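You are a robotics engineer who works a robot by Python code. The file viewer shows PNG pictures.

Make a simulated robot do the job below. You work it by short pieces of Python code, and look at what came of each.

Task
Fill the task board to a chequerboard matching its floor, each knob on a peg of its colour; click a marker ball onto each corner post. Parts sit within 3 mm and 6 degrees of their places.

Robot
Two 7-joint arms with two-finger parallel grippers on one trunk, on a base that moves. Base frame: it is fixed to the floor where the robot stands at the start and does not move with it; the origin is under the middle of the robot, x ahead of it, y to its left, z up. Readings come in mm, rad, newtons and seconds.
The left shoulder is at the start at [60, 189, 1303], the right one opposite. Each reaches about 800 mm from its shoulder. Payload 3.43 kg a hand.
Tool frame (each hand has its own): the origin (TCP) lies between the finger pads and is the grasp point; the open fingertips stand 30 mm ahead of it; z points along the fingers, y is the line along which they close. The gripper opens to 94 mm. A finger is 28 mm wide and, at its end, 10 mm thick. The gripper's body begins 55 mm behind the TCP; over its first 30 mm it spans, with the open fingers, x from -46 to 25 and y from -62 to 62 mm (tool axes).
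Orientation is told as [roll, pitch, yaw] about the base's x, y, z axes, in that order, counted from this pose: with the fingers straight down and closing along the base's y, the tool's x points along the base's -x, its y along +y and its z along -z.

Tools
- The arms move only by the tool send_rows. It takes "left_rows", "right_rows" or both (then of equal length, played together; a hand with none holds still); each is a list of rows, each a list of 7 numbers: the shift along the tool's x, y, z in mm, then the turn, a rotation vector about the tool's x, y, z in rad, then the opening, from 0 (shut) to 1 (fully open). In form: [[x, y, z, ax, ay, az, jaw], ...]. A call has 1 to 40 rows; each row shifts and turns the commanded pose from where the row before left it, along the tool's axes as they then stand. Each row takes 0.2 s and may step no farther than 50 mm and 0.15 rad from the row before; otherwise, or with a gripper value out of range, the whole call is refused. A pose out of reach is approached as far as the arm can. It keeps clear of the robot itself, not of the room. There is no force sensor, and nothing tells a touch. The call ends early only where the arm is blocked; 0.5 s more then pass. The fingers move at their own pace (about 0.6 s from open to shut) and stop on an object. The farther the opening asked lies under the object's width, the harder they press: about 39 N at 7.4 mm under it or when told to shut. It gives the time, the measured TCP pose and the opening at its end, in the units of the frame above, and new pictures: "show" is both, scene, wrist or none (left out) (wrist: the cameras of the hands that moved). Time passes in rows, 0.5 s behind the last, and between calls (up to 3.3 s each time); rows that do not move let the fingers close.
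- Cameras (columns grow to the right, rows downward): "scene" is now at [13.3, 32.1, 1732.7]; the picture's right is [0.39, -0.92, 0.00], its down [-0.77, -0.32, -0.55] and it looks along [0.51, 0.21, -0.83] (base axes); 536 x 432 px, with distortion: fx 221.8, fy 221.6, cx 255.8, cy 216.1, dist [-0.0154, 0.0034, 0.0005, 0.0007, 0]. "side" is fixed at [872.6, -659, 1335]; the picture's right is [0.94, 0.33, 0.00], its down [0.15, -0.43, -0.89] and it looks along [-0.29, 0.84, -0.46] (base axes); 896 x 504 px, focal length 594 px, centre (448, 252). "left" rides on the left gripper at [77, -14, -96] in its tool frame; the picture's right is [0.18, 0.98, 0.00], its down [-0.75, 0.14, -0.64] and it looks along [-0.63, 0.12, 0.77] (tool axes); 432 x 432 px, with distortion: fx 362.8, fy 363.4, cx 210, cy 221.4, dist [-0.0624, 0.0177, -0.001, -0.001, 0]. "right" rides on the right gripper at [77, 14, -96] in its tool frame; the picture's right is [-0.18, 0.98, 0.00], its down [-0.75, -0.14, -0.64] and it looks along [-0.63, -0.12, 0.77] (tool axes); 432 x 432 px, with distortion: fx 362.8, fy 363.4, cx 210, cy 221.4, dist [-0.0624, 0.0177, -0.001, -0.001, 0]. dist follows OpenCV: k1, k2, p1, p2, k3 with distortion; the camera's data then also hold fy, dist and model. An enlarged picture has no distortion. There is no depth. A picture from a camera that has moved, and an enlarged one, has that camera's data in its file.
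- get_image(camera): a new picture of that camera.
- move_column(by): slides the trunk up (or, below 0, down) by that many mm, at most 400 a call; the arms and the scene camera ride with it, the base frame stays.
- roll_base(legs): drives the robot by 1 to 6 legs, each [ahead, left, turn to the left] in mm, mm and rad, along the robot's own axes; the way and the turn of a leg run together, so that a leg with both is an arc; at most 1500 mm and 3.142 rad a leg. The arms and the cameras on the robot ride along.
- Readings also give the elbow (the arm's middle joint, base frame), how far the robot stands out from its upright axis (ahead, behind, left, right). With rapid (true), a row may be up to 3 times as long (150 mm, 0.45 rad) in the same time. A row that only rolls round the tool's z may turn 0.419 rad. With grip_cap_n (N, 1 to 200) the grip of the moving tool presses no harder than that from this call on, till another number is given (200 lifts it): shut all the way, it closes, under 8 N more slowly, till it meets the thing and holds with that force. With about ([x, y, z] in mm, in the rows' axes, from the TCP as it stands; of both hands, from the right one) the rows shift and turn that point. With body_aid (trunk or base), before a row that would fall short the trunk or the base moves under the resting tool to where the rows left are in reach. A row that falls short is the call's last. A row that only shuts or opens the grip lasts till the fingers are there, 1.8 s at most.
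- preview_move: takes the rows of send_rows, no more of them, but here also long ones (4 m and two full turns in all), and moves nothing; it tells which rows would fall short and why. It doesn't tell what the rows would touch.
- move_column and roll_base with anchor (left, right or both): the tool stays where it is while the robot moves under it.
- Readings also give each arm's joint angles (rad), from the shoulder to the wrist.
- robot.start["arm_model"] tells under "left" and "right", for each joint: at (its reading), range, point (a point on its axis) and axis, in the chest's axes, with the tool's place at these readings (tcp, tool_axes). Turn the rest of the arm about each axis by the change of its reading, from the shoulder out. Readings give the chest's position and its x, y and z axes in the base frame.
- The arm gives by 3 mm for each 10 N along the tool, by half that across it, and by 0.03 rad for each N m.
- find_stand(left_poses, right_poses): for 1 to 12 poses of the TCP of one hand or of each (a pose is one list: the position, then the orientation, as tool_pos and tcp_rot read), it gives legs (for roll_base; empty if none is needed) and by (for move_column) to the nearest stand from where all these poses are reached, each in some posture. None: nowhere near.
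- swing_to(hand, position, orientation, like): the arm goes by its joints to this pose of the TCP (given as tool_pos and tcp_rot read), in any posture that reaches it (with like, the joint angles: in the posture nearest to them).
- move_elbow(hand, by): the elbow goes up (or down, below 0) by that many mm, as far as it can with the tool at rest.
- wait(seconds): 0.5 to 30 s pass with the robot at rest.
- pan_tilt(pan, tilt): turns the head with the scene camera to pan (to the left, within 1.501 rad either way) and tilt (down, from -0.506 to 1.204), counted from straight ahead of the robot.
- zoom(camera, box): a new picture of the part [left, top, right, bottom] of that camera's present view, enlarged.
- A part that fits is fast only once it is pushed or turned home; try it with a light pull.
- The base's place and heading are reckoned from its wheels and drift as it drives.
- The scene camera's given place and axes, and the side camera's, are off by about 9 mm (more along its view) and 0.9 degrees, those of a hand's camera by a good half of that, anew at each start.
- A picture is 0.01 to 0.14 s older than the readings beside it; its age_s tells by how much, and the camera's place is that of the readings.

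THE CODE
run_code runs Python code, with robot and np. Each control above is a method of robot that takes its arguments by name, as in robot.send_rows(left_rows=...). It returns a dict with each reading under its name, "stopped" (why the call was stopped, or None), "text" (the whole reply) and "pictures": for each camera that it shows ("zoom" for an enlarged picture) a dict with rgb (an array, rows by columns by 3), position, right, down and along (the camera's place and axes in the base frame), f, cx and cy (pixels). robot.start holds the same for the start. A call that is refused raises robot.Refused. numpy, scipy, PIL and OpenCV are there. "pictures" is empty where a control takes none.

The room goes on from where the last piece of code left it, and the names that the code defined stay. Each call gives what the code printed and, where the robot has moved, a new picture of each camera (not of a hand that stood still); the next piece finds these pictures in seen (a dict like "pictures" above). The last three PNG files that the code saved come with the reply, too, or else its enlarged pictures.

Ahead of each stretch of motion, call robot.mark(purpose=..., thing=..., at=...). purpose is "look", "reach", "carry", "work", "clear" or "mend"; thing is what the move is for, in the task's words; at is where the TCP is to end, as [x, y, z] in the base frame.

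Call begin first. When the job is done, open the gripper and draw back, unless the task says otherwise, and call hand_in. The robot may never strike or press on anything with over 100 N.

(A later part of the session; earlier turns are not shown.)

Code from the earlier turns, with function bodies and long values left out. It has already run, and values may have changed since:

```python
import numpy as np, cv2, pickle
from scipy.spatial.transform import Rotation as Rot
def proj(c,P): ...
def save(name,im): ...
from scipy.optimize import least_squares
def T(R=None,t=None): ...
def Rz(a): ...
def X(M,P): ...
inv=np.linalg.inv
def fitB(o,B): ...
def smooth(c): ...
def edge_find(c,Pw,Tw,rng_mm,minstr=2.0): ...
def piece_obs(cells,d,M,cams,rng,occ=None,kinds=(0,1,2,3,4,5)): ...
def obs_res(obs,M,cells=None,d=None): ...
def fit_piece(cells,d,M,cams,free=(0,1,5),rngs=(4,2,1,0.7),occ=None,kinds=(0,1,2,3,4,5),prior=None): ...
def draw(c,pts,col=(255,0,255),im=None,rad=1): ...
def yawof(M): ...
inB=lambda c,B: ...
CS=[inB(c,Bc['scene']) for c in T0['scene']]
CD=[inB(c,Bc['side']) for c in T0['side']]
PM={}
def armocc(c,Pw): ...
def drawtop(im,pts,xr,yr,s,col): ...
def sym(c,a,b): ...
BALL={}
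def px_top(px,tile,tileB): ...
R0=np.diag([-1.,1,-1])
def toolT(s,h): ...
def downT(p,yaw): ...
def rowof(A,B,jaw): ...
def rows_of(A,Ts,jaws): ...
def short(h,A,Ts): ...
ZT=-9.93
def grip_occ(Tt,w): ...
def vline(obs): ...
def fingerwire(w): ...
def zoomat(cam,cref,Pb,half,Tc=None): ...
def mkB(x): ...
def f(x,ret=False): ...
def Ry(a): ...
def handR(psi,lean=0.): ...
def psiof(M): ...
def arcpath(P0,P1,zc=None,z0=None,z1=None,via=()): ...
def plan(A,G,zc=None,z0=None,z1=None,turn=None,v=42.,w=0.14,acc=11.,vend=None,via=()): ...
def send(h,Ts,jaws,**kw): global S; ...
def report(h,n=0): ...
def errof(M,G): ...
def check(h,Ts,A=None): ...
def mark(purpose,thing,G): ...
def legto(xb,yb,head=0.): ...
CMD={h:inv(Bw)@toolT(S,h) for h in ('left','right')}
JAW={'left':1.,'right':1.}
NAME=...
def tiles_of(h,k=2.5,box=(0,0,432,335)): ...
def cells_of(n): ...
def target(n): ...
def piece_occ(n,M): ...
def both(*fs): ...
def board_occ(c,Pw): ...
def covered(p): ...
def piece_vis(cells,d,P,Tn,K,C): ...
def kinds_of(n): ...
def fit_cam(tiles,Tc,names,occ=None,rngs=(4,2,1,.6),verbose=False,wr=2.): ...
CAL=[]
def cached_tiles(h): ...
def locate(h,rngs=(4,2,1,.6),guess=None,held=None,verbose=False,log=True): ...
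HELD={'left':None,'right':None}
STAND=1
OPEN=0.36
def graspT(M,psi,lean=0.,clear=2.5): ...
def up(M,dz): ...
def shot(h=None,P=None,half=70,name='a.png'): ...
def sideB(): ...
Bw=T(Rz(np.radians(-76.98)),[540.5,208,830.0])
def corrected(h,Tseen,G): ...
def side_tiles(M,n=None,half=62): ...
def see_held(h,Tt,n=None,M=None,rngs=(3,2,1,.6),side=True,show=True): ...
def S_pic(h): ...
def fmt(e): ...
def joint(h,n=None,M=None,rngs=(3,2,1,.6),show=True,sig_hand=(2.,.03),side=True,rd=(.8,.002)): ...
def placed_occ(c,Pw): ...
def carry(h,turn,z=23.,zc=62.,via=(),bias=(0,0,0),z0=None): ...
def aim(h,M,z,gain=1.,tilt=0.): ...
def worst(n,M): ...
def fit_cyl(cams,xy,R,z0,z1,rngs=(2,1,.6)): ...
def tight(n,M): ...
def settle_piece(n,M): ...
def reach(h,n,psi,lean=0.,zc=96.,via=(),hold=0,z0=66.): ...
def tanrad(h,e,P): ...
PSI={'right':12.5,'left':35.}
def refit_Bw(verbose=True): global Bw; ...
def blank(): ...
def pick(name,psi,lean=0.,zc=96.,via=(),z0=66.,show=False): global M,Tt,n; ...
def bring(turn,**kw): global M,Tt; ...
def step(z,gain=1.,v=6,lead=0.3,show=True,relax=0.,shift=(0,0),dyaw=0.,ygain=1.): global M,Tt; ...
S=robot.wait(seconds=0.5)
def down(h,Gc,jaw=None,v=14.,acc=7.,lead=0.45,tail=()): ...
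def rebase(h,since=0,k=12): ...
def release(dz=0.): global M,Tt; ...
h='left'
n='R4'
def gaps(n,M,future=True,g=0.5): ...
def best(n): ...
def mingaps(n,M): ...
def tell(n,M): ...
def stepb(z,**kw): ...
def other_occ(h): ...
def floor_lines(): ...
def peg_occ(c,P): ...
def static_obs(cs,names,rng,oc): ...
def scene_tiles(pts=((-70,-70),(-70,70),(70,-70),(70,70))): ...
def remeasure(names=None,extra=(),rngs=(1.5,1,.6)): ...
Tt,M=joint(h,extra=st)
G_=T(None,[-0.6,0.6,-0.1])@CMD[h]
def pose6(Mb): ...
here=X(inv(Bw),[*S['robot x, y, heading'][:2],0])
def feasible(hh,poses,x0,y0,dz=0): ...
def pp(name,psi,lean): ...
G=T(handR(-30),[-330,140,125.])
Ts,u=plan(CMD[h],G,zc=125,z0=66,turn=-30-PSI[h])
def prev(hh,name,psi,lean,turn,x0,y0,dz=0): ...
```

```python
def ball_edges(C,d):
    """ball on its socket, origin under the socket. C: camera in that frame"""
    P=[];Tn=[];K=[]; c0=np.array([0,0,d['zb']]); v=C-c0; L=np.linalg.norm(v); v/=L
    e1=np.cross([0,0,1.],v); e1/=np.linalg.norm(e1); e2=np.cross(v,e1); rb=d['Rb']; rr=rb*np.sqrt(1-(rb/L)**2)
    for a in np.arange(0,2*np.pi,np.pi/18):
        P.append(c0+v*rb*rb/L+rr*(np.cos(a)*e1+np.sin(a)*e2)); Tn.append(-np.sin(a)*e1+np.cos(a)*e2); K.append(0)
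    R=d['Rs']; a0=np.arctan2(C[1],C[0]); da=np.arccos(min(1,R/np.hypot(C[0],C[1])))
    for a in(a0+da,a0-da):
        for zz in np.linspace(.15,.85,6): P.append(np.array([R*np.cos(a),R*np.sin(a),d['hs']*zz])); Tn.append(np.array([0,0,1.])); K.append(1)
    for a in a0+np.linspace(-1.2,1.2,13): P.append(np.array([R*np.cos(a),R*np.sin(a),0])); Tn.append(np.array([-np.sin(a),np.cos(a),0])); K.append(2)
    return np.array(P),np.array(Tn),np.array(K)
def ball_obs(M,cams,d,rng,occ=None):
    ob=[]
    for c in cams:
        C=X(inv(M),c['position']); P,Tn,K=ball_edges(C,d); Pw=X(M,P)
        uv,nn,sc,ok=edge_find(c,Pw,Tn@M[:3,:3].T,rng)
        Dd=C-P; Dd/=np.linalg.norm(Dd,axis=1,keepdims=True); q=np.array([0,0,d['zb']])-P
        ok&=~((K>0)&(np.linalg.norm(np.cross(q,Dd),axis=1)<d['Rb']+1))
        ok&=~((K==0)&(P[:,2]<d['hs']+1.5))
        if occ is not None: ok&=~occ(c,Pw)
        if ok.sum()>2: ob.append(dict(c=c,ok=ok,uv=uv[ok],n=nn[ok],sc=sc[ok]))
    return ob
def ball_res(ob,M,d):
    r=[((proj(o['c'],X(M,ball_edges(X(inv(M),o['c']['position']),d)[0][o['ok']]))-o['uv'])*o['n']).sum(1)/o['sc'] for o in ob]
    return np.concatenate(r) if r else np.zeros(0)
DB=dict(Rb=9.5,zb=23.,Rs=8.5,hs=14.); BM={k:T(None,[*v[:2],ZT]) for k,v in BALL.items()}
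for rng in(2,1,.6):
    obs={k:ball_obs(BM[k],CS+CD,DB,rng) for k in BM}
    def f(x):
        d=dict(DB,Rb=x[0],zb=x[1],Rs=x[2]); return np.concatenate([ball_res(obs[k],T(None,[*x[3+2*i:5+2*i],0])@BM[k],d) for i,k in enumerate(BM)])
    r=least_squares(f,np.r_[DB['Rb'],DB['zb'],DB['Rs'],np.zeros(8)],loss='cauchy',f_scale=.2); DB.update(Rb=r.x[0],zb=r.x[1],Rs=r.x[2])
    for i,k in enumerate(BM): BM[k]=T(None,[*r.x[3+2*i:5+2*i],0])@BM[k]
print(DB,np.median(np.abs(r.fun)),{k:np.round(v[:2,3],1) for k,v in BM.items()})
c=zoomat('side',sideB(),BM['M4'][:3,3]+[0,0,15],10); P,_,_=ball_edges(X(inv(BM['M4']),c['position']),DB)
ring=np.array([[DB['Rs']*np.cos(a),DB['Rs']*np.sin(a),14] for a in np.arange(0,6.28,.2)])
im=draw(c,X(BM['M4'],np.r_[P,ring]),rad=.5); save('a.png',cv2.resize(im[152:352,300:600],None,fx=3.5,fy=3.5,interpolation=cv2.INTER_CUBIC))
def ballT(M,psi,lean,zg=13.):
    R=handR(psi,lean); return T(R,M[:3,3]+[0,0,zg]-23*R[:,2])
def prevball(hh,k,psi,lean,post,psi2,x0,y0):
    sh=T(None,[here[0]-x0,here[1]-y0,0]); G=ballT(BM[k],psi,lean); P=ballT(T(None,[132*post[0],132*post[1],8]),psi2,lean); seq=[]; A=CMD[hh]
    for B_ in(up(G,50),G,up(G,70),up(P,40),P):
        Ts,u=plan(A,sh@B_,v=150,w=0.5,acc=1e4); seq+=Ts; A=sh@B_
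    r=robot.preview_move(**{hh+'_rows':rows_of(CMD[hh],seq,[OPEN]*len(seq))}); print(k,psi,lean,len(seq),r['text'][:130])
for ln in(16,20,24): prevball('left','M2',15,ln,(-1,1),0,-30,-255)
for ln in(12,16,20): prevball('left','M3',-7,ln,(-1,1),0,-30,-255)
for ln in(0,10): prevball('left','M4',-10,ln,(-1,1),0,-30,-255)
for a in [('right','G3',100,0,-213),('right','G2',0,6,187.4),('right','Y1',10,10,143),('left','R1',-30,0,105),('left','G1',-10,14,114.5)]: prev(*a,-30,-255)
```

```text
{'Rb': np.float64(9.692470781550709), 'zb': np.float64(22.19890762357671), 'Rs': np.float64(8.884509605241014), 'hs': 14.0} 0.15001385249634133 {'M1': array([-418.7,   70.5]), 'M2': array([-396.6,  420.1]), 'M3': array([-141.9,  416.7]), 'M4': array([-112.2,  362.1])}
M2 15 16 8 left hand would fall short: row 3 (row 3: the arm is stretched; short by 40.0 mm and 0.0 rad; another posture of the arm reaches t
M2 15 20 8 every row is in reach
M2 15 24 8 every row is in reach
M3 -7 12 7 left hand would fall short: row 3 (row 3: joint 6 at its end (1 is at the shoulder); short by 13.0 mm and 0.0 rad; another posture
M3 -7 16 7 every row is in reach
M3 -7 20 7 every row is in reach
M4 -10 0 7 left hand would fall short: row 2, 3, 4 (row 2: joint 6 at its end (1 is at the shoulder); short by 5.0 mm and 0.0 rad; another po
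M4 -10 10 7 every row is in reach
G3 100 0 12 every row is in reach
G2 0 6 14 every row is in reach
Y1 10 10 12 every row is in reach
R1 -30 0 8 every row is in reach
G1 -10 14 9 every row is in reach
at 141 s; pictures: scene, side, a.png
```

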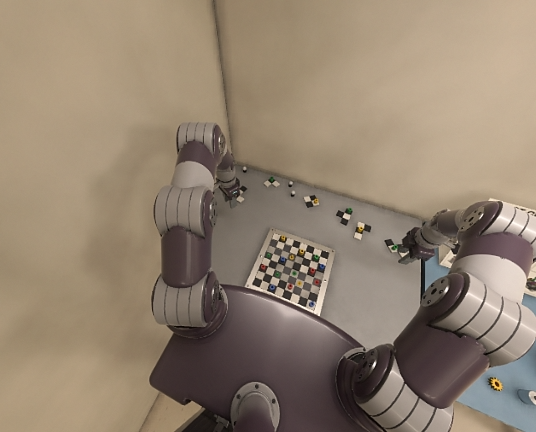

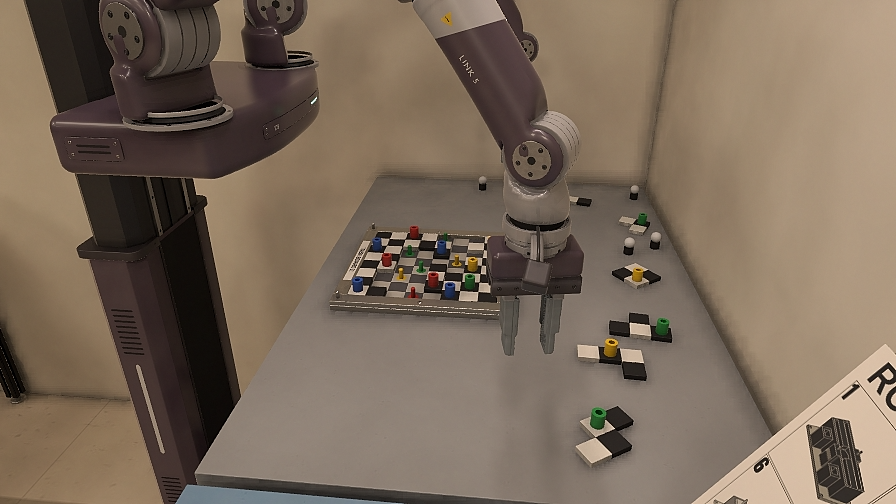

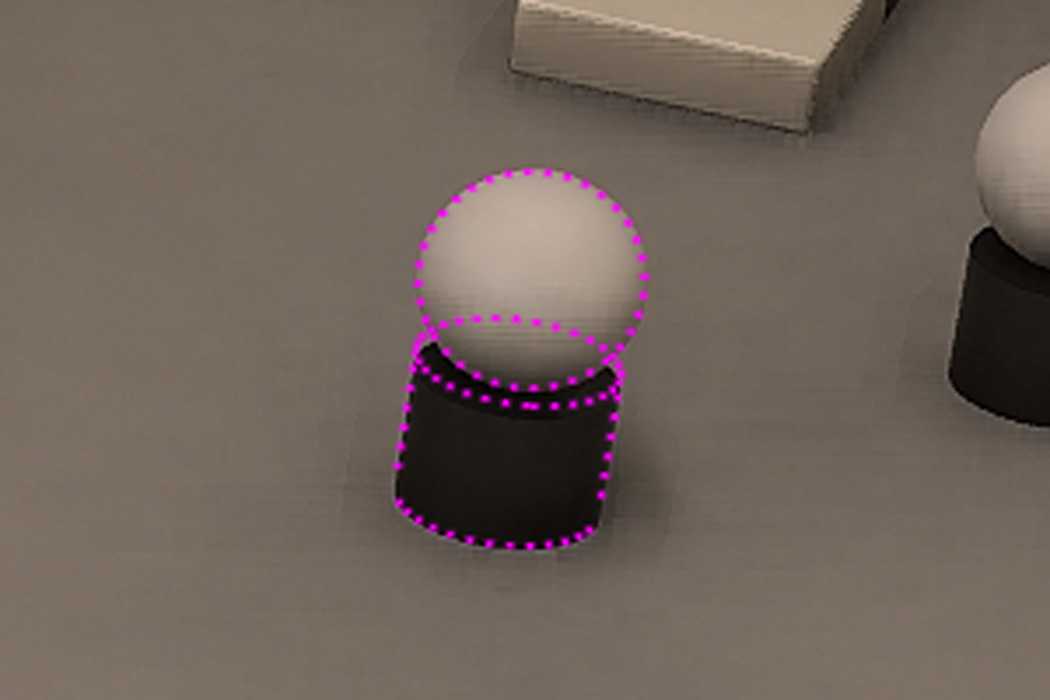

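```python
DB['hs']=13.
def drive(x0,y0,purpose,thing,hand):
    global S,STAND,here
    leg=legto(x0,y0); leg[2]=0. if abs(leg[2])<0.01 else leg[2]; print(leg)
    here=X(inv(Bw),[*S['robot x, y, heading'][:2],0]); sh=T(None,[x0-here[0],y0-here[1],0])
    mark(purpose,thing,sh@CMD[hand]); before={k:inv(Bw)@toolT(S,k) for k in CMD}
    S=robot.roll_base(legs=[leg]); print(S['stopped'],S['robot x, y, heading'],S['chest position']); STAND+=1
    here=X(inv(Bw),[*S['robot x, y, heading'][:2],0]); print('stand',np.round(here,1))
    for k in CMD: CMD[k]=sh@CMD[k]; print(k,'read-cmd',fmt(errof(inv(Bw)@toolT(S,k),CMD[k])))
drive(-25,-255,'reach','far pieces (roll closer)','left')
for k in('right','left'): locate(k,rngs=(6,4,2,1,.6))
```

```text
[99.90839977978047, 43.3209244633797, 0.0]
None [287.4, 178.3, 0.229] [292.8, 177.5, 1250.4]
stand [ -28.5 -253.8 -830.2]
left read-cmd [-2.64 -2.19 -2.11] rot [-0.13 -0.12  0.57]
right read-cmd [-4.78  2.36  0.66] rot [-0.11  0.27  0.04]
right seen-cmd [-4.05  1.43 -1.13] [0.29 0.53 0.1 ] seen-read [ 0.73 -0.93 -1.78] [0.4  0.26 0.06] {'n': 101, 'nc': 0, 'med': 0.029}
left seen-cmd [-2.89 -2.88 -2.33] [-0.11 -0.22  0.74] seen-read [-0.25 -0.69 -0.22] [ 0.03 -0.1   0.16] {'n': 196, 'nc': 0, 'med': 0.056}
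at 143 s; pictures: scene, right, left, side, 847_zoom.png, 848_zoom.png, 849_zoom.png
```

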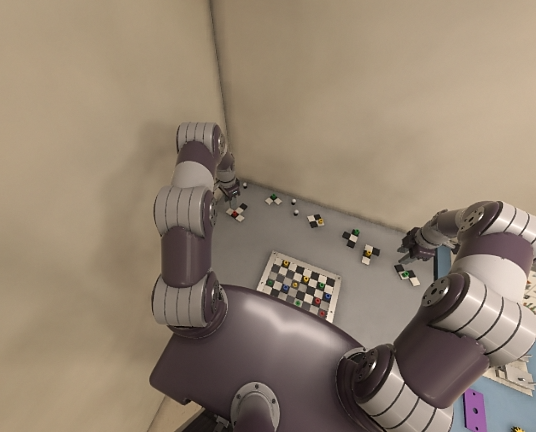

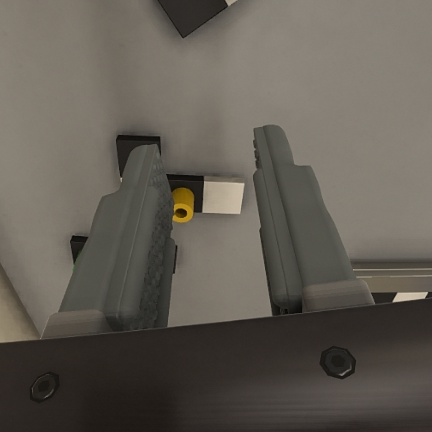

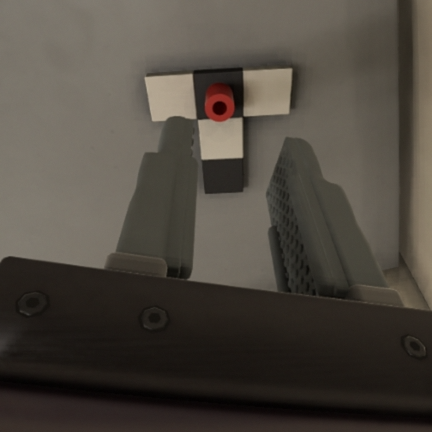

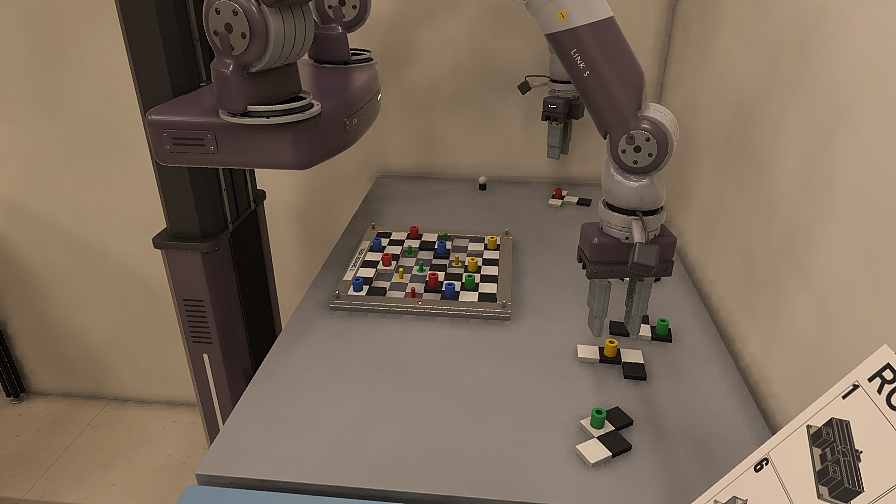

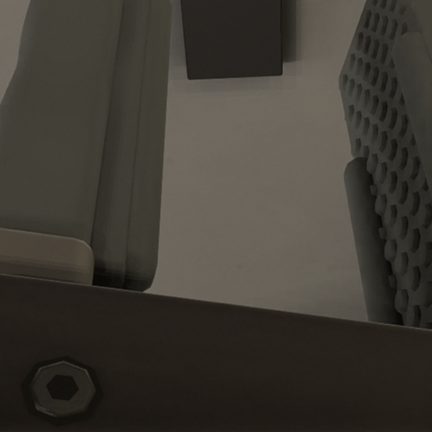

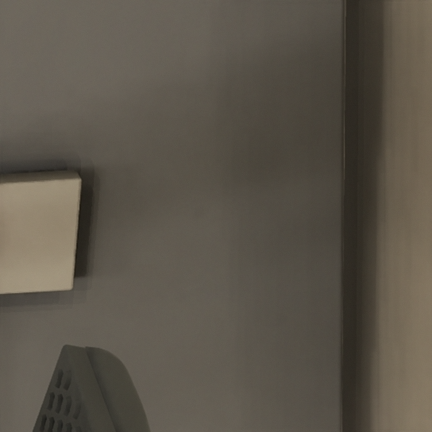

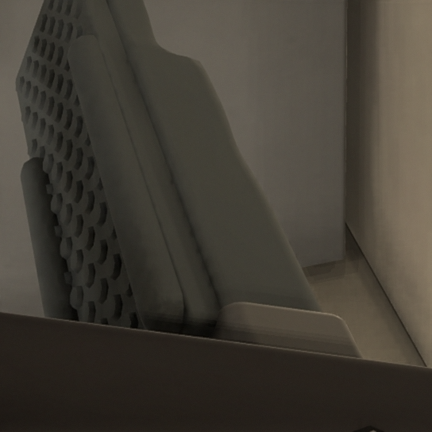

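```python
Tb=T(None,[here[0],here[1],0]); fix=T(None,[-3.3,0.3,0])@Tb@T(Rz(np.radians(0.15)))@inv(Tb)
for k in CMD: CMD[k]=fix@CMD[k]
for c in CAL:
    if c['stand']==STAND: c['cmd']=fix@c['cmd']
remeasure(['Y3','Y4','G4','B4'])
h='left'
if pick('R1',-60,zc=110):
    bring(105,z=25); print('best',best(n))
```

```text
Y3 [-0.29  0.59  0.  ] was [-0.08  0.61 -0.07] 97 0.05
Y4 [-0.36  0.29  0.19] was [-0.27  0.16 -0.03] 96 0.05
G4 [-0.3  -0.25 -0.18] was [-0.2  -0.26 -0.48] 64 0.03
B4 [-0.08  0.1  -0.16] was [-0.02  0.06 -0.16] 87 0.04
t=146.3 left rows=12 read-cmd [ 2.01 -0.47 -2.74] [-0.1  -0.06  0.44] grip 15.8 chest z 1250.3
  joint: static (0, None) corners 0 hand (84, 0.03) side (53, 0.06) sd [0.73 0.14 0.31] [0.2  0.17 0.14]; tool-cmd [ 1.73 -0.5  -2.45] rot [-0.1  -0.09  0.47]; tool-read [-0.28 -0.03  0.28] rot [ 0.   -0.04  0.03]
  in hand [ 1.37 -0.58 37.51] change [ 1.16 -1.73 -0.39] rot [-0.07  0.15  0.88]
piece moved [ 0.91 -1.76 -0.1 ] rot [-0.06  0.12  0.91]
t=151.5 left rows=20 read-cmd [5.19 0.9  0.38] [ 0.15 -0.14  0.36] grip 15.8 chest z 1244.6
  joint: static (155, 0.05) corners 1 hand (84, 0.04) side (46, 0.03) sd [0.07 0.1  0.09] [0.24 0.14 0.13]; tool-cmd [ 5.33  0.95 -0.35] rot [ 0.17 -0.21  0.34]; tool-read [ 0.14  0.06 -0.73] rot [ 0.02 -0.07 -0.02]
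  in hand [ 0.89 -0.44 37.9 ] change [-0.44  0.25 -0.39] rot [0.17 0.27 0.2 ]
R1 piece-target [ 5.03  1.32 24.26] rot [0.34 0.06 0.55] z range [23.98 24.55] gaps {'frame': -4.45, 'R2': -0.59, 'B4': -0.4, 'B2': 2.72}
lag r,t [  5.13  -1.74 369.35] [-1.072, 0.808, 0.543, 1.578, -0.021, 0.206, 1.869]
best (array([ 0.0007357 , -0.21768226,  0.14330753]), {'frame': 0.89, 'R2': 0.77, 'B4': 1.24, 'B2': 1.23})
at 151 s; pictures: scene, left, side, a.png
```

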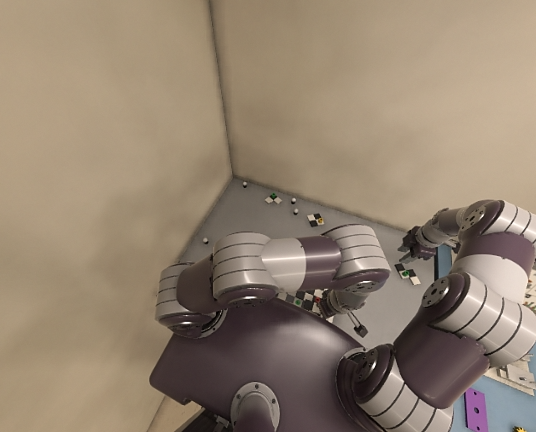

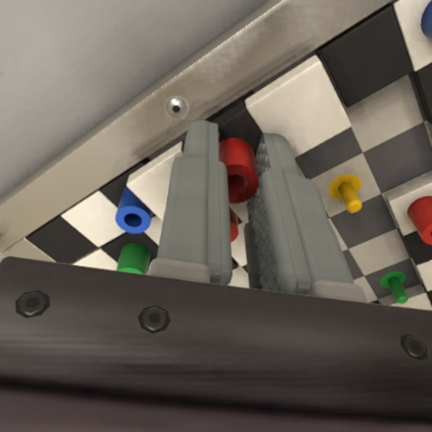

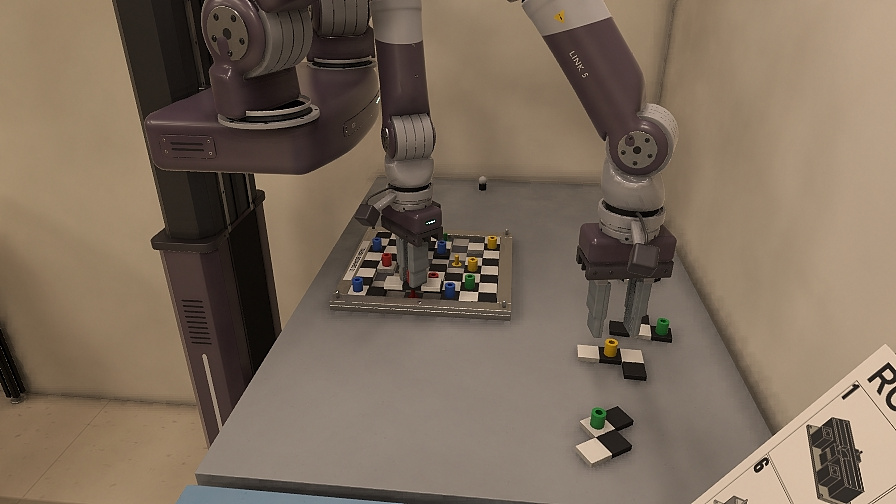

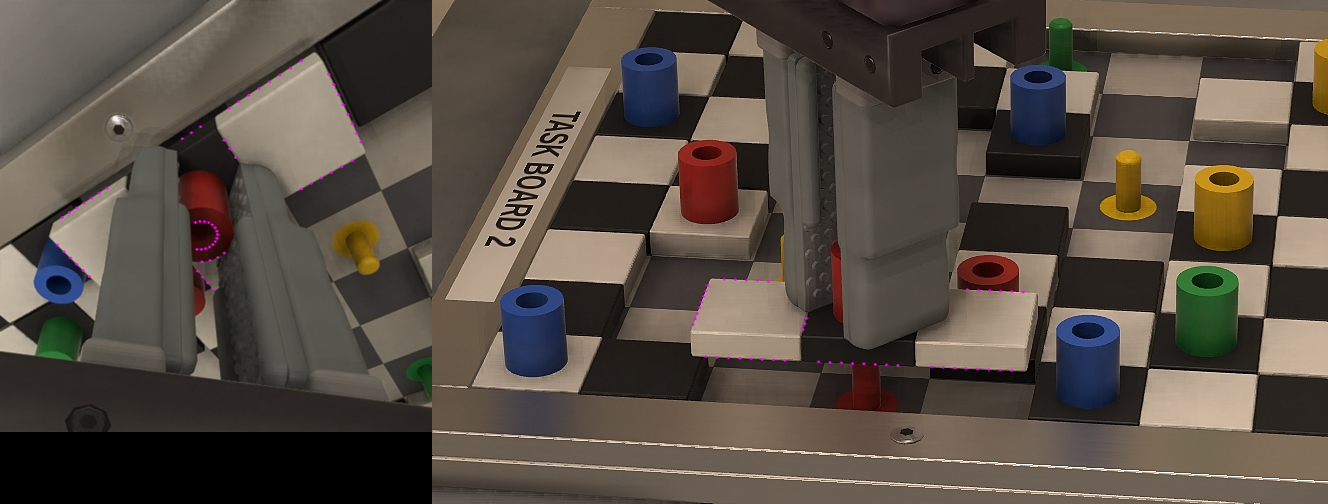

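```python
def reanchor(h,Tseen,k=1.):
    e=errof(Tseen,CMD[h]); CMD[h]=T(Rot.from_rotvec(np.radians(e[3:])*k).as_matrix()@CMD[h][:3,:3],CMD[h][:3,3]+e[:3]*k)
stepb(21,gain=1.,relax=0.2,v=3,lead=0.5)
```

```text
t=152.5 left rows=3 read-cmd [ 5.28  2.82 -1.36] [ 0.11 -0.02  0.77] grip 15.8 chest z 1244.6
  joint: static (142, 0.05) corners 1 hand (84, 0.03) side (52, 0.06) sd [0.06 0.09 0.08] [0.15 0.11 0.1 ]; tool-cmd [ 4.45  1.44 -1.15] rot [ 0.16 -0.21  0.73]; tool-read [-0.84 -1.38  0.21] rot [ 0.05 -0.19 -0.04]
  in hand [ 0.96 -0.43 37.73] change [ 0.04 -0.07  0.17] rot [-0.03  0.01  0.02]
R1 piece-target [ 0.22  0.39 20.38] rot [0.3  0.07 0.55] z range [20.13 20.63] gaps {'frame': 0.36, 'R2': 0.34, 'B4': 0.53, 'B2': 1.79}
   cmd move r,t [ -4.12   0.75 364.69] done r,t [-4.65  1.53] lag r,t [ 4.59 -0.91] [-1.068, 0.813, 0.553, 1.581, -0.023, 0.188, 1.866]
at 152 s; pictures: scene, left, side, a.png
```

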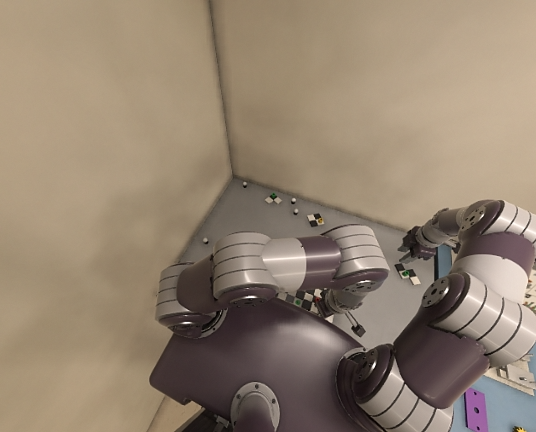

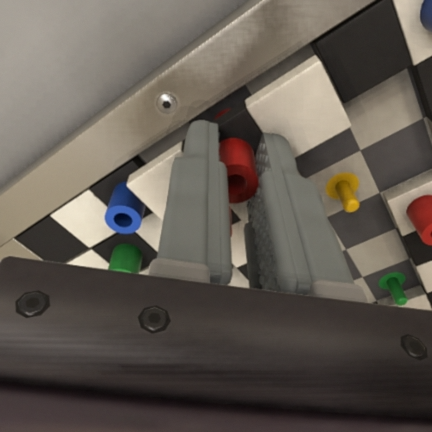

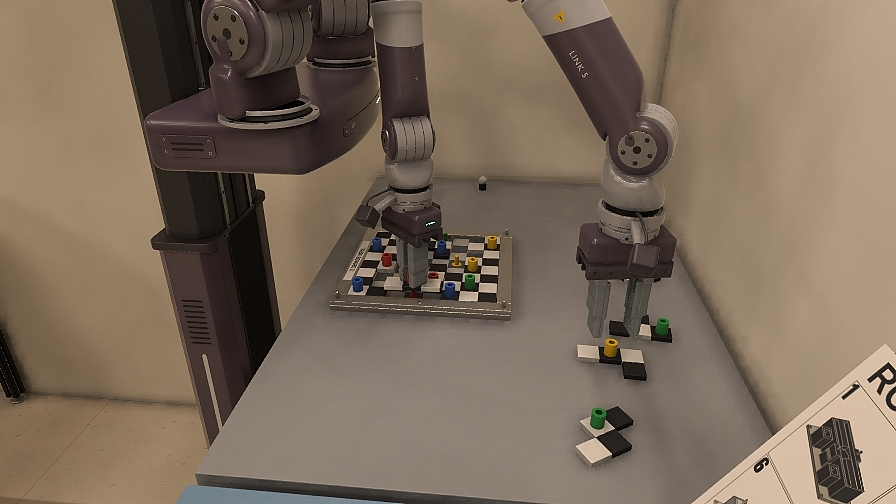

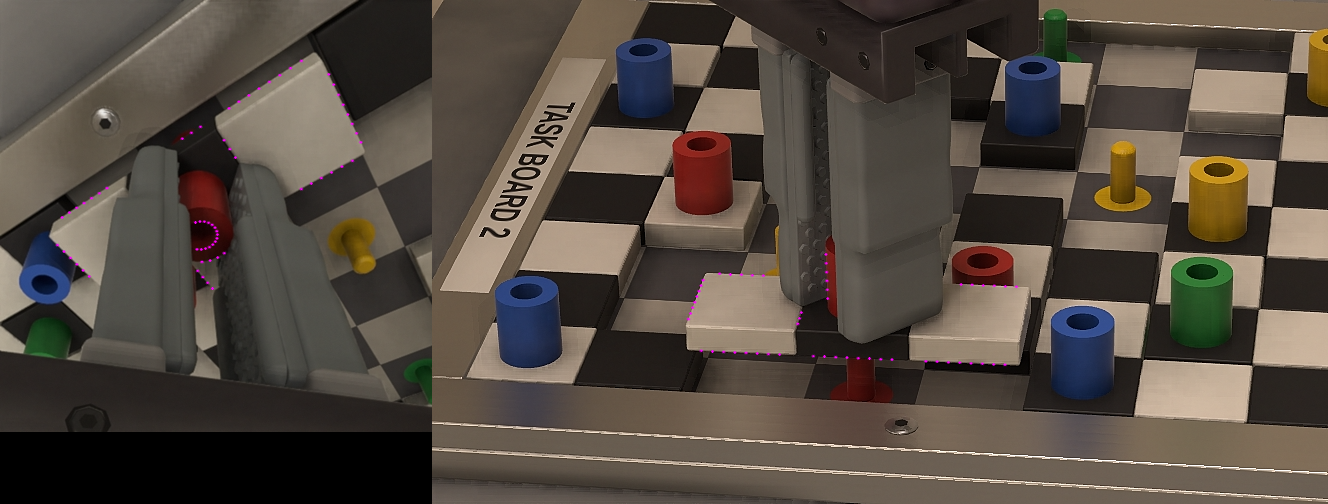

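```python
reanchor(h,Tt,0.8)
stepb(10.5,gain=0.8,ygain=1.,v=4,lead=0.15)
```

```text
t=153.5 left rows=4 read-cmd [0.79 0.87 0.44] [-0.1   0.06  0.08] grip 15.8 chest z 1244.6
  joint: static (137, 0.05) corners 1 hand (83, 0.02) side (46, 0.05) sd [0.07 0.08 0.08] [0.14 0.12 0.11]; tool-cmd [0.24 0.32 0.64] rot [-0.11 -0.04  0.1 ]; tool-read [-0.54 -0.55  0.2 ] rot [-0.01 -0.1   0.03]
  in hand [ 0.93 -0.45 37.74] change [ 0.    0.04 -0.02] rot [ 0.02 -0.06  0.01]
R1 piece-target [-0.6  -0.12 11.36] rot [0.18 0.02 0.11] z range [11.21 11.5 ] gaps {'frame': 1.51, 'R2': 0.19, 'B4': 1.15, 'B2': 1.32}
   cmd move r,t [ -0.39  -0.33 363.55] done r,t [-0.97 -0.05] lag r,t [0.37 0.16] [-1.068, 0.838, 0.559, 1.566, -0.017, 0.176, 1.854]
at 154 s; pictures: scene, left, side, a.png
```

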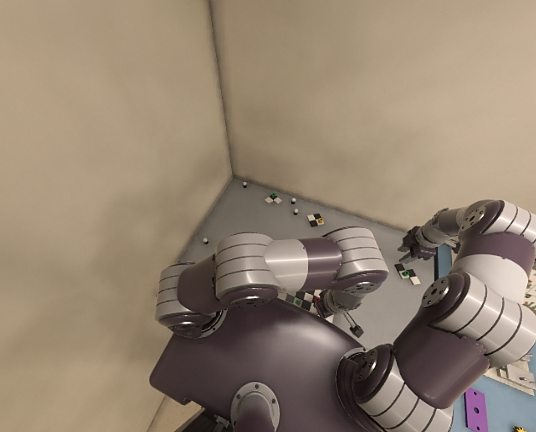

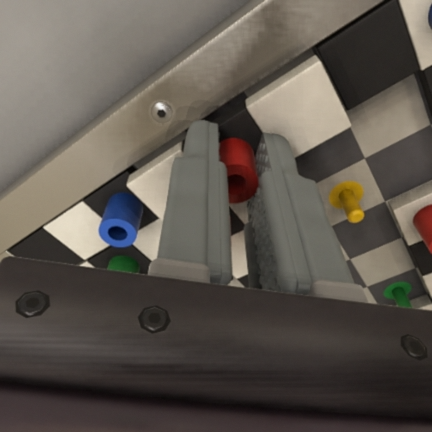

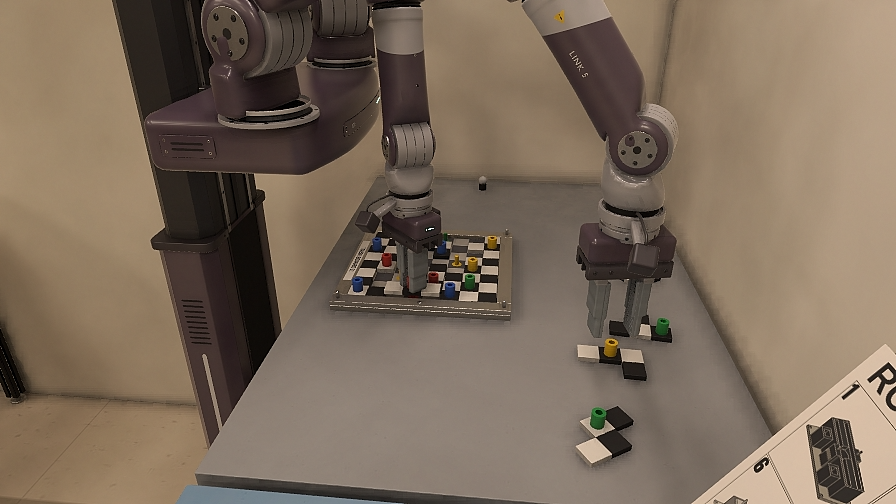

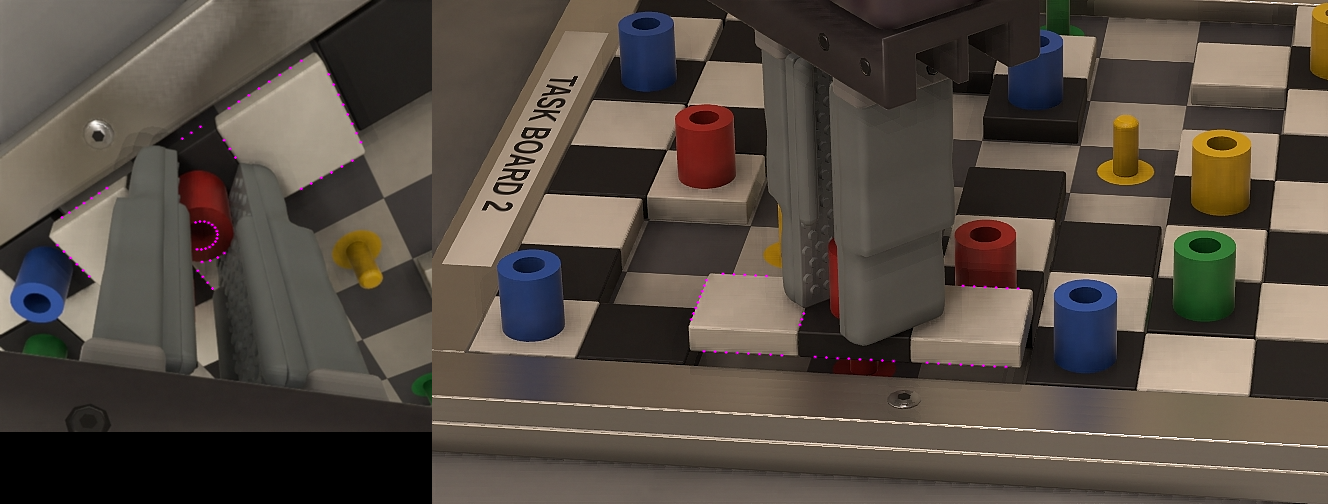

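```python
stepb(0.8,gain=1.0,ygain=0.,v=3,lead=0.1)
```

```text
t=154.8 left rows=5 read-cmd [-0.12  1.45 -0.01] [-0.18  0.15  0.08] grip 15.8 chest z 1244.6
  joint: static (89, 0.05) corners 0 hand (28, 0.03) side (8, 0.05) sd [0.07 0.1  0.12] [0.08 0.1  0.08]; tool-cmd [0.08 0.56 0.07] rot [-0.16  0.06  0.09]; tool-read [ 0.19 -0.89  0.08] rot [ 0.02 -0.08  0.02]
  in hand [ 0.93 -0.45 37.74] change [-0.  0. -0.] rot [ 0. -0.  0.]
R1 piece-target [-0.24 -0.01  0.23] rot [0.13 0.12 0.1 ] z range [0.09 0.41] gaps {'frame': 1.16, 'R2': 0.56, 'B4': 1.04, 'B2': 1.43}
   cmd move r,t [  0.48  -0.38 364.14] done r,t [ 0.37 -0.08] lag r,t [0.34 0.45] [-1.068, 0.873, 0.559, 1.538, -0.016, 0.168, 1.852]
at 155 s; pictures: scene, left, side, a.png
```

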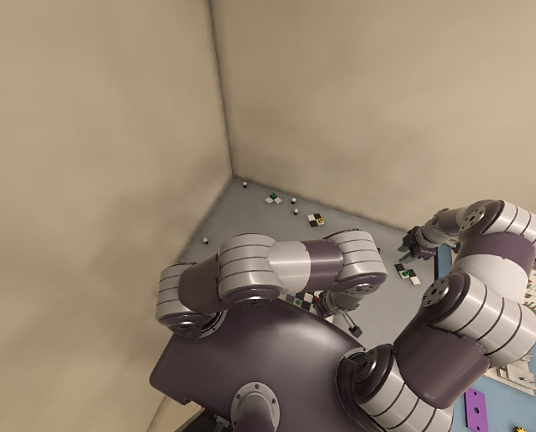

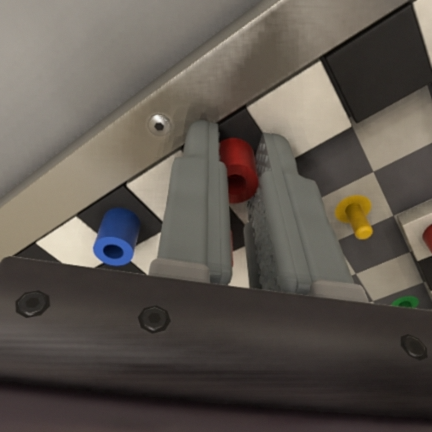

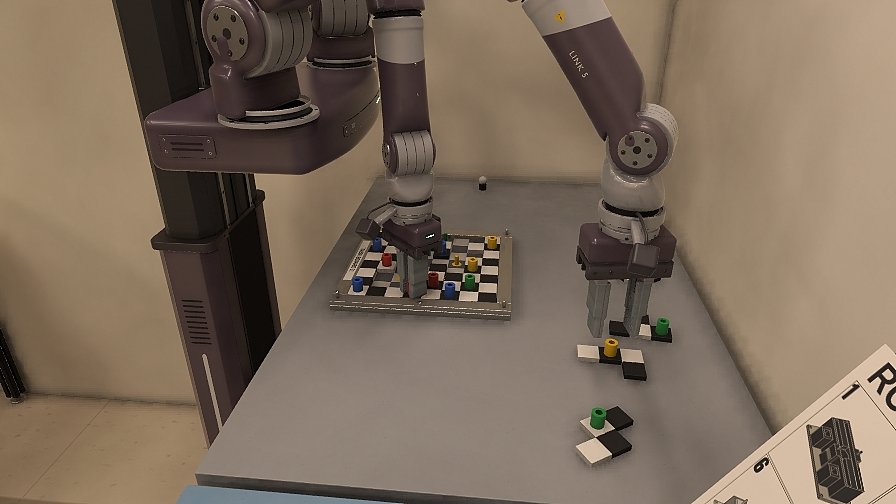

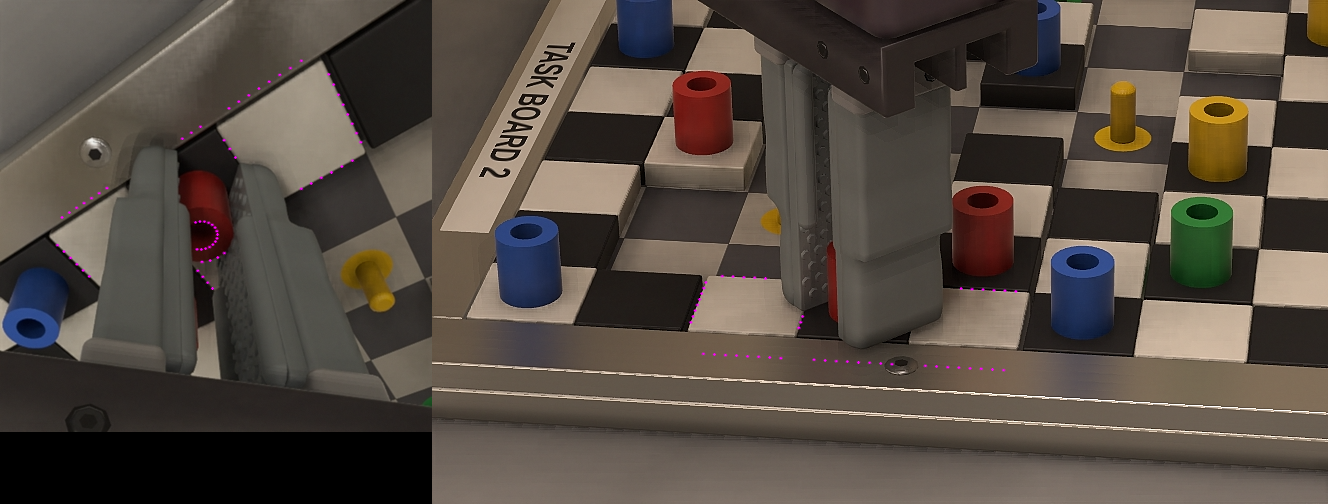

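```python
def release(dz=0.,jaw=0.29):
    global Tt,M
    mark('clear',NAME[n],up(CMD[h],35))
    if dz>0.3: G_=up(CMD[h],-dz); send(h,[G_,G_],[0,jaw])
    else: send(h,[CMD[h]],jaw)
    Tt,M=joint(h,sig_hand=(3,.05),show=False,flat=0.1); tell(n,M); settle_piece(n,M); HELD[h]=None
def goto(G,psi,purpose,thing,at=None,zc=96.,z0=66.,z1=None,via=(),jaw=None):
    Ts,u=plan(CMD[h],G,zc=zc,z0=z0,z1=G[2,3]+8 if z1 is None else z1,turn=psi-PSI[h],via=via,vend=6.)
    if not check(h,Ts): return False
    jaw=OPEN if jaw is None else jaw; j=JAW[h]+(jaw-JAW[h])*(u>0.02)
    mark(purpose,thing,G if at is None else at); send(h,Ts,j); PSI[h]=psi; return True
release()
n='G1'; G=graspT(PM[n],-10,16)
if goto(up(G,28),-10,'reach',NAME[n],G):
    Tt=locate(h,rngs=(6,4,2,1,.6)); print(S['left_joint angles'])
    remeasure(['R1','R2'])
    c=zoomat('side',sideB(),X(Tt,[0,0,0]),100); save('a.png',draw(c,X(Tt,fingerwire(S[h+'_grip_width']+2)),rad=.8))
```

```text
t=155.4 left rows=1 read-cmd [0.7  0.54 1.09] [-0.22  0.27  0.13] grip 26.6 chest z 1244.6
  joint: static (83, 0.06) corners 0 hand (56, 0.04) side (17, 0.02) sd [0.07 0.13 0.09] [0.05 0.05 0.27]; tool-cmd [0.67 0.22 0.32] rot [-0.21  0.16  0.11]; tool-read [-0.03 -0.32 -0.78] rot [ 0.01 -0.11 -0.03]
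  in hand [ 0.42 -0.39 38.2 ] change [-0.4   0.32 -0.45] rot [-0.09 -0.22 -0.11]
R1 piece-target [-0.11 -0.05  0.02] rot [-0.  0.  0.] z range [0.01 0.02] gaps {'frame': 1.1, 'R2': 0.58, 'B4': 1.11, 'B2': 1.36}
t=160.3 left rows=20 read-cmd [-1.47  2.68 -2.43] [-0.48  0.03 -0.02] grip 33.8 chest z 1245.7
left seen-cmd [-0.73  2.48 -2.1 ] [-0.73  0.31  0.26] seen-read [ 0.74 -0.19  0.34] [-0.25  0.29  0.28] {'n': 117, 'nc': 0, 'med': 0.043}
[0.061, 1.457, 0.019, 0.826, 0.117, 0.576, -0.328]
R1 [-0.22 -0.02  0.16] was [-0.11 -0.05  0.  ] 96 0.03
R2 [-0.14 -0.48 -0.01] was [ 0.14 -0.44  0.05] 69 0.03
at 160 s; pictures: scene, left, side, a.png
```

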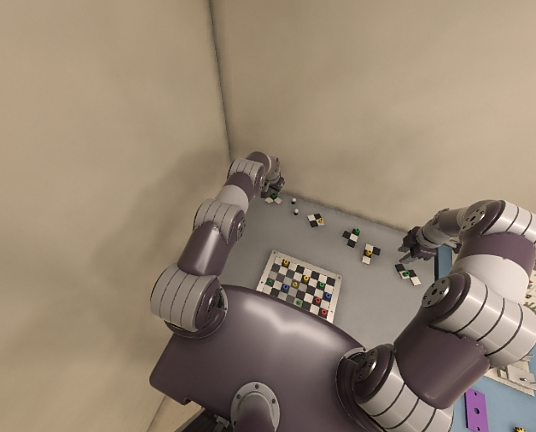

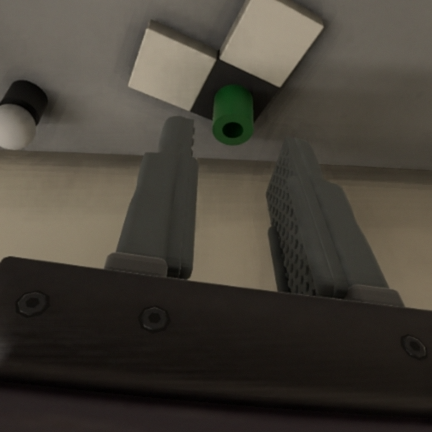

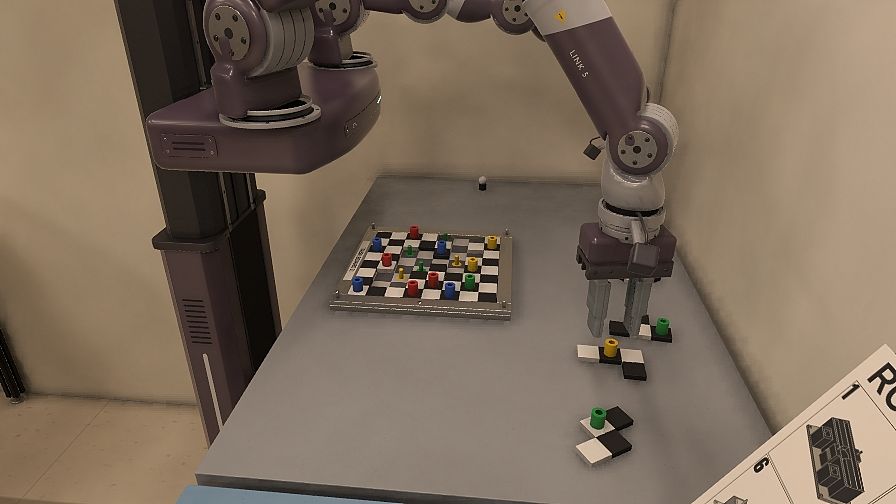

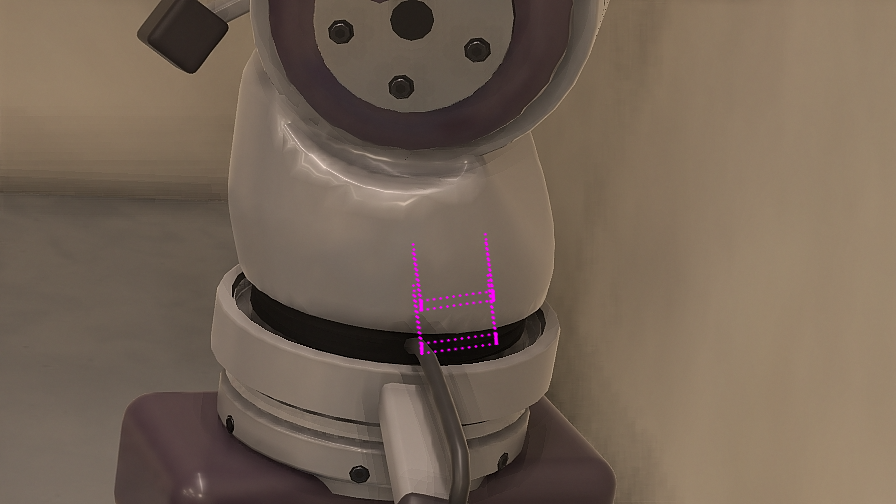

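```python
def grab(G,Tseen,k=0.8):
    global Tt,M
    Gc=G.copy(); Gc[:3,3]-=k*errof(Tseen,CMD[h])[:3]
    down(h,Gc,tail=[0])
    if S['stopped'] or not 13<S[h+'_grip_width']<18.5: print('bad grasp'); return False
    Tt,M=joint(h,n,PM[n],sig_hand=(3,.05),rngs=(5,3,2,1,.6),show=False); print('piece moved',fmt(errof(M,PM[n]))); return True
if grab(G,Tt):
    reanchor(h,Tt,0.3)
    bring(114.5,z=26); print('best',best(n))
```

```text
t=162.0 left rows=5 read-cmd [ 0.21  1.17 -1.21] [-0.08  0.29  0.19] grip 14.9 chest z 1245.7
  joint: static (0, None) corners 0 hand (74, 0.01) side (0, None) sd [0.86 0.84 0.83] [0.54 0.71 0.44]; tool-cmd [ 0.21  1.17 -1.21] rot [-0.08  0.29  0.19]; tool-read [ 0. -0.  0.] rot [ 0. -0. -0.]
  in hand [ 4.02 -0.49 44.36] change [ 1.38  1.03 -0.75] rot [-0.05  0.13 -0.79]
piece moved [ 1.38  1.03 -0.75] rot [-0.05  0.13 -0.79]
t=167.1 left rows=21 read-cmd [ 0.97 -0.09  2.04] [-0.15  0.3   0.02] grip 14.9 chest z 1244.1
  joint: static (237, 0.04) corners 1 hand (72, 0.07) side (70, 0.07) sd [0.16 0.13 0.1 ] [0.2  0.32 0.31]; tool-cmd [ 0.37 -1.16  2.01] rot [-0.05  0.28 -0.08]; tool-read [-0.6  -1.07 -0.03] rot [ 0.1  -0.02 -0.11]
  in hand [ 4.34 -0.49 44.03] change [0.39 0.11 0.22] rot [-0.09  0.03 -0.47]
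G1 piece-target [ 0.54 -1.07 28.27] rot [-0.14  0.31 -0.56] z range [27.99 28.39] gaps {'B3': 1.58, 'B1': -0.01, 'R3': 1.27}
lag r,t [ -0.46  -1.12 231.89] [-0.96, 0.353, 1.189, 1.468, -0.232, 0.41, 3.021]
best (array([ 0.06018732, -0.16172185,  0.07571149]), {'B3': 0.82, 'B1': 1.19, 'R3': 0.94})
at 167 s; pictures: scene, left, side, a.png
```

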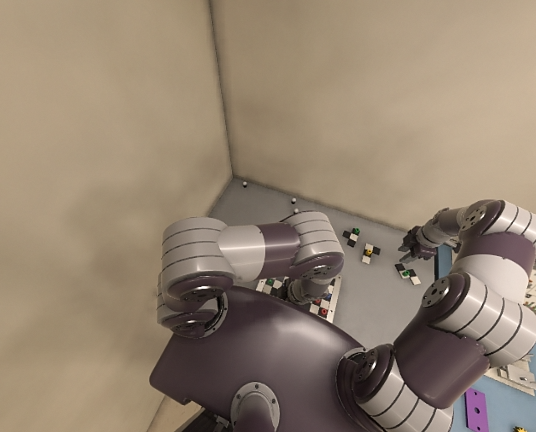

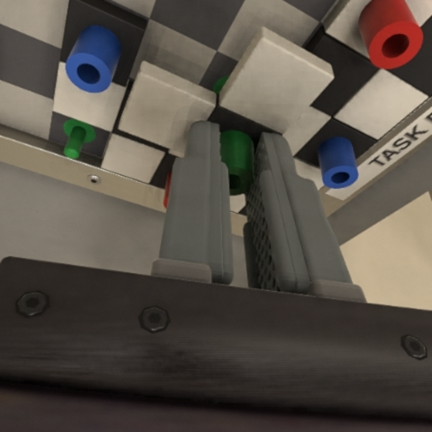

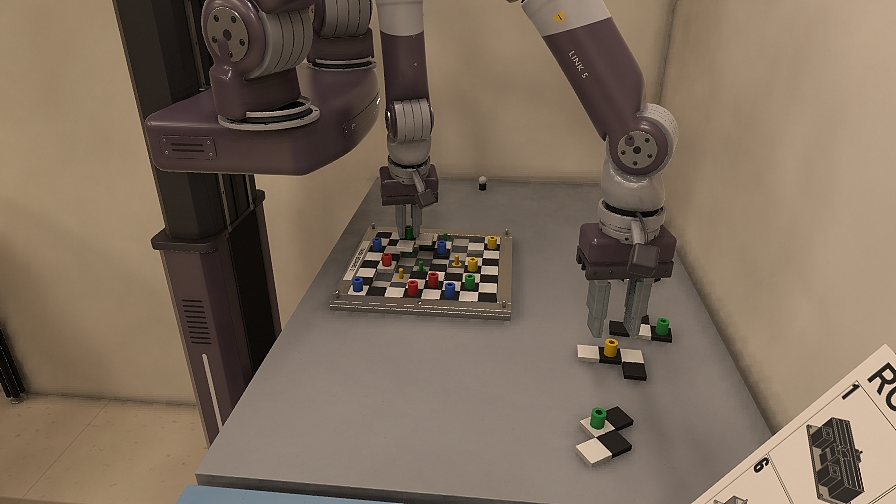

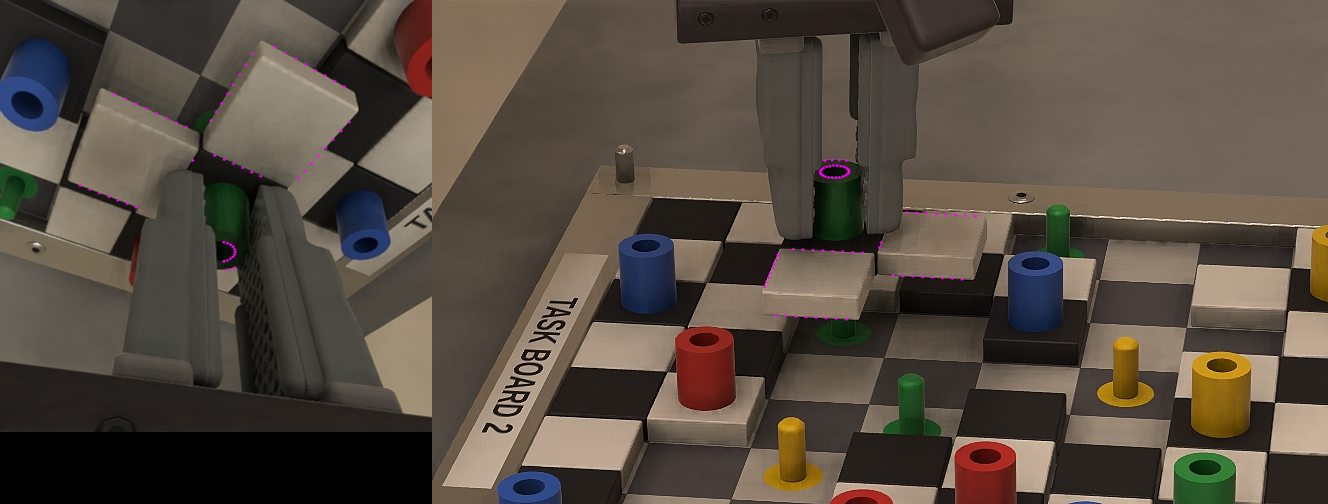

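```python
Gt=aim(h,M,0.,gain=1.5); Ts,u=plan(CMD[h],Gt,v=5)
if check(h,Ts):
    stepb(11,gain=1.,relax=0.4,v=5,lead=0.15)
```

```text
t=168.6 left rows=5 read-cmd [0.63 0.36 1.11] [-0.07  0.02 -0.21] grip 14.9 chest z 1239.6
  joint: static (214, 0.05) corners 0 hand (75, 0.06) side (66, 0.05) sd [0.08 0.1  0.08] [0.13 0.13 0.13]; tool-cmd [ 0.8  -0.59  1.56] rot [-0.03  0.12 -0.26]; tool-read [ 0.17 -0.95  0.45] rot [ 0.04  0.1  -0.05]
  in hand [ 4.33 -0.43 44.16] change [-0.03 -0.07 -0.11] rot [-0.01  0.07 -0.12]
G1 piece-target [ 0.72 -0.08 10.41] rot [-0.13  0.22 -0.22] z range [10.21 10.51] gaps {'B3': 0.67, 'B1': 1.24, 'R3': 1.54}
   cmd move r,t [  0.08   0.63 233.01] done r,t [0.78 0.64] lag r,t [ 0.23 -0.97] [-0.953, 0.367, 1.251, 1.386, -0.225, 0.41, 3.016]
at 169 s; pictures: scene, left, side, a.png
```

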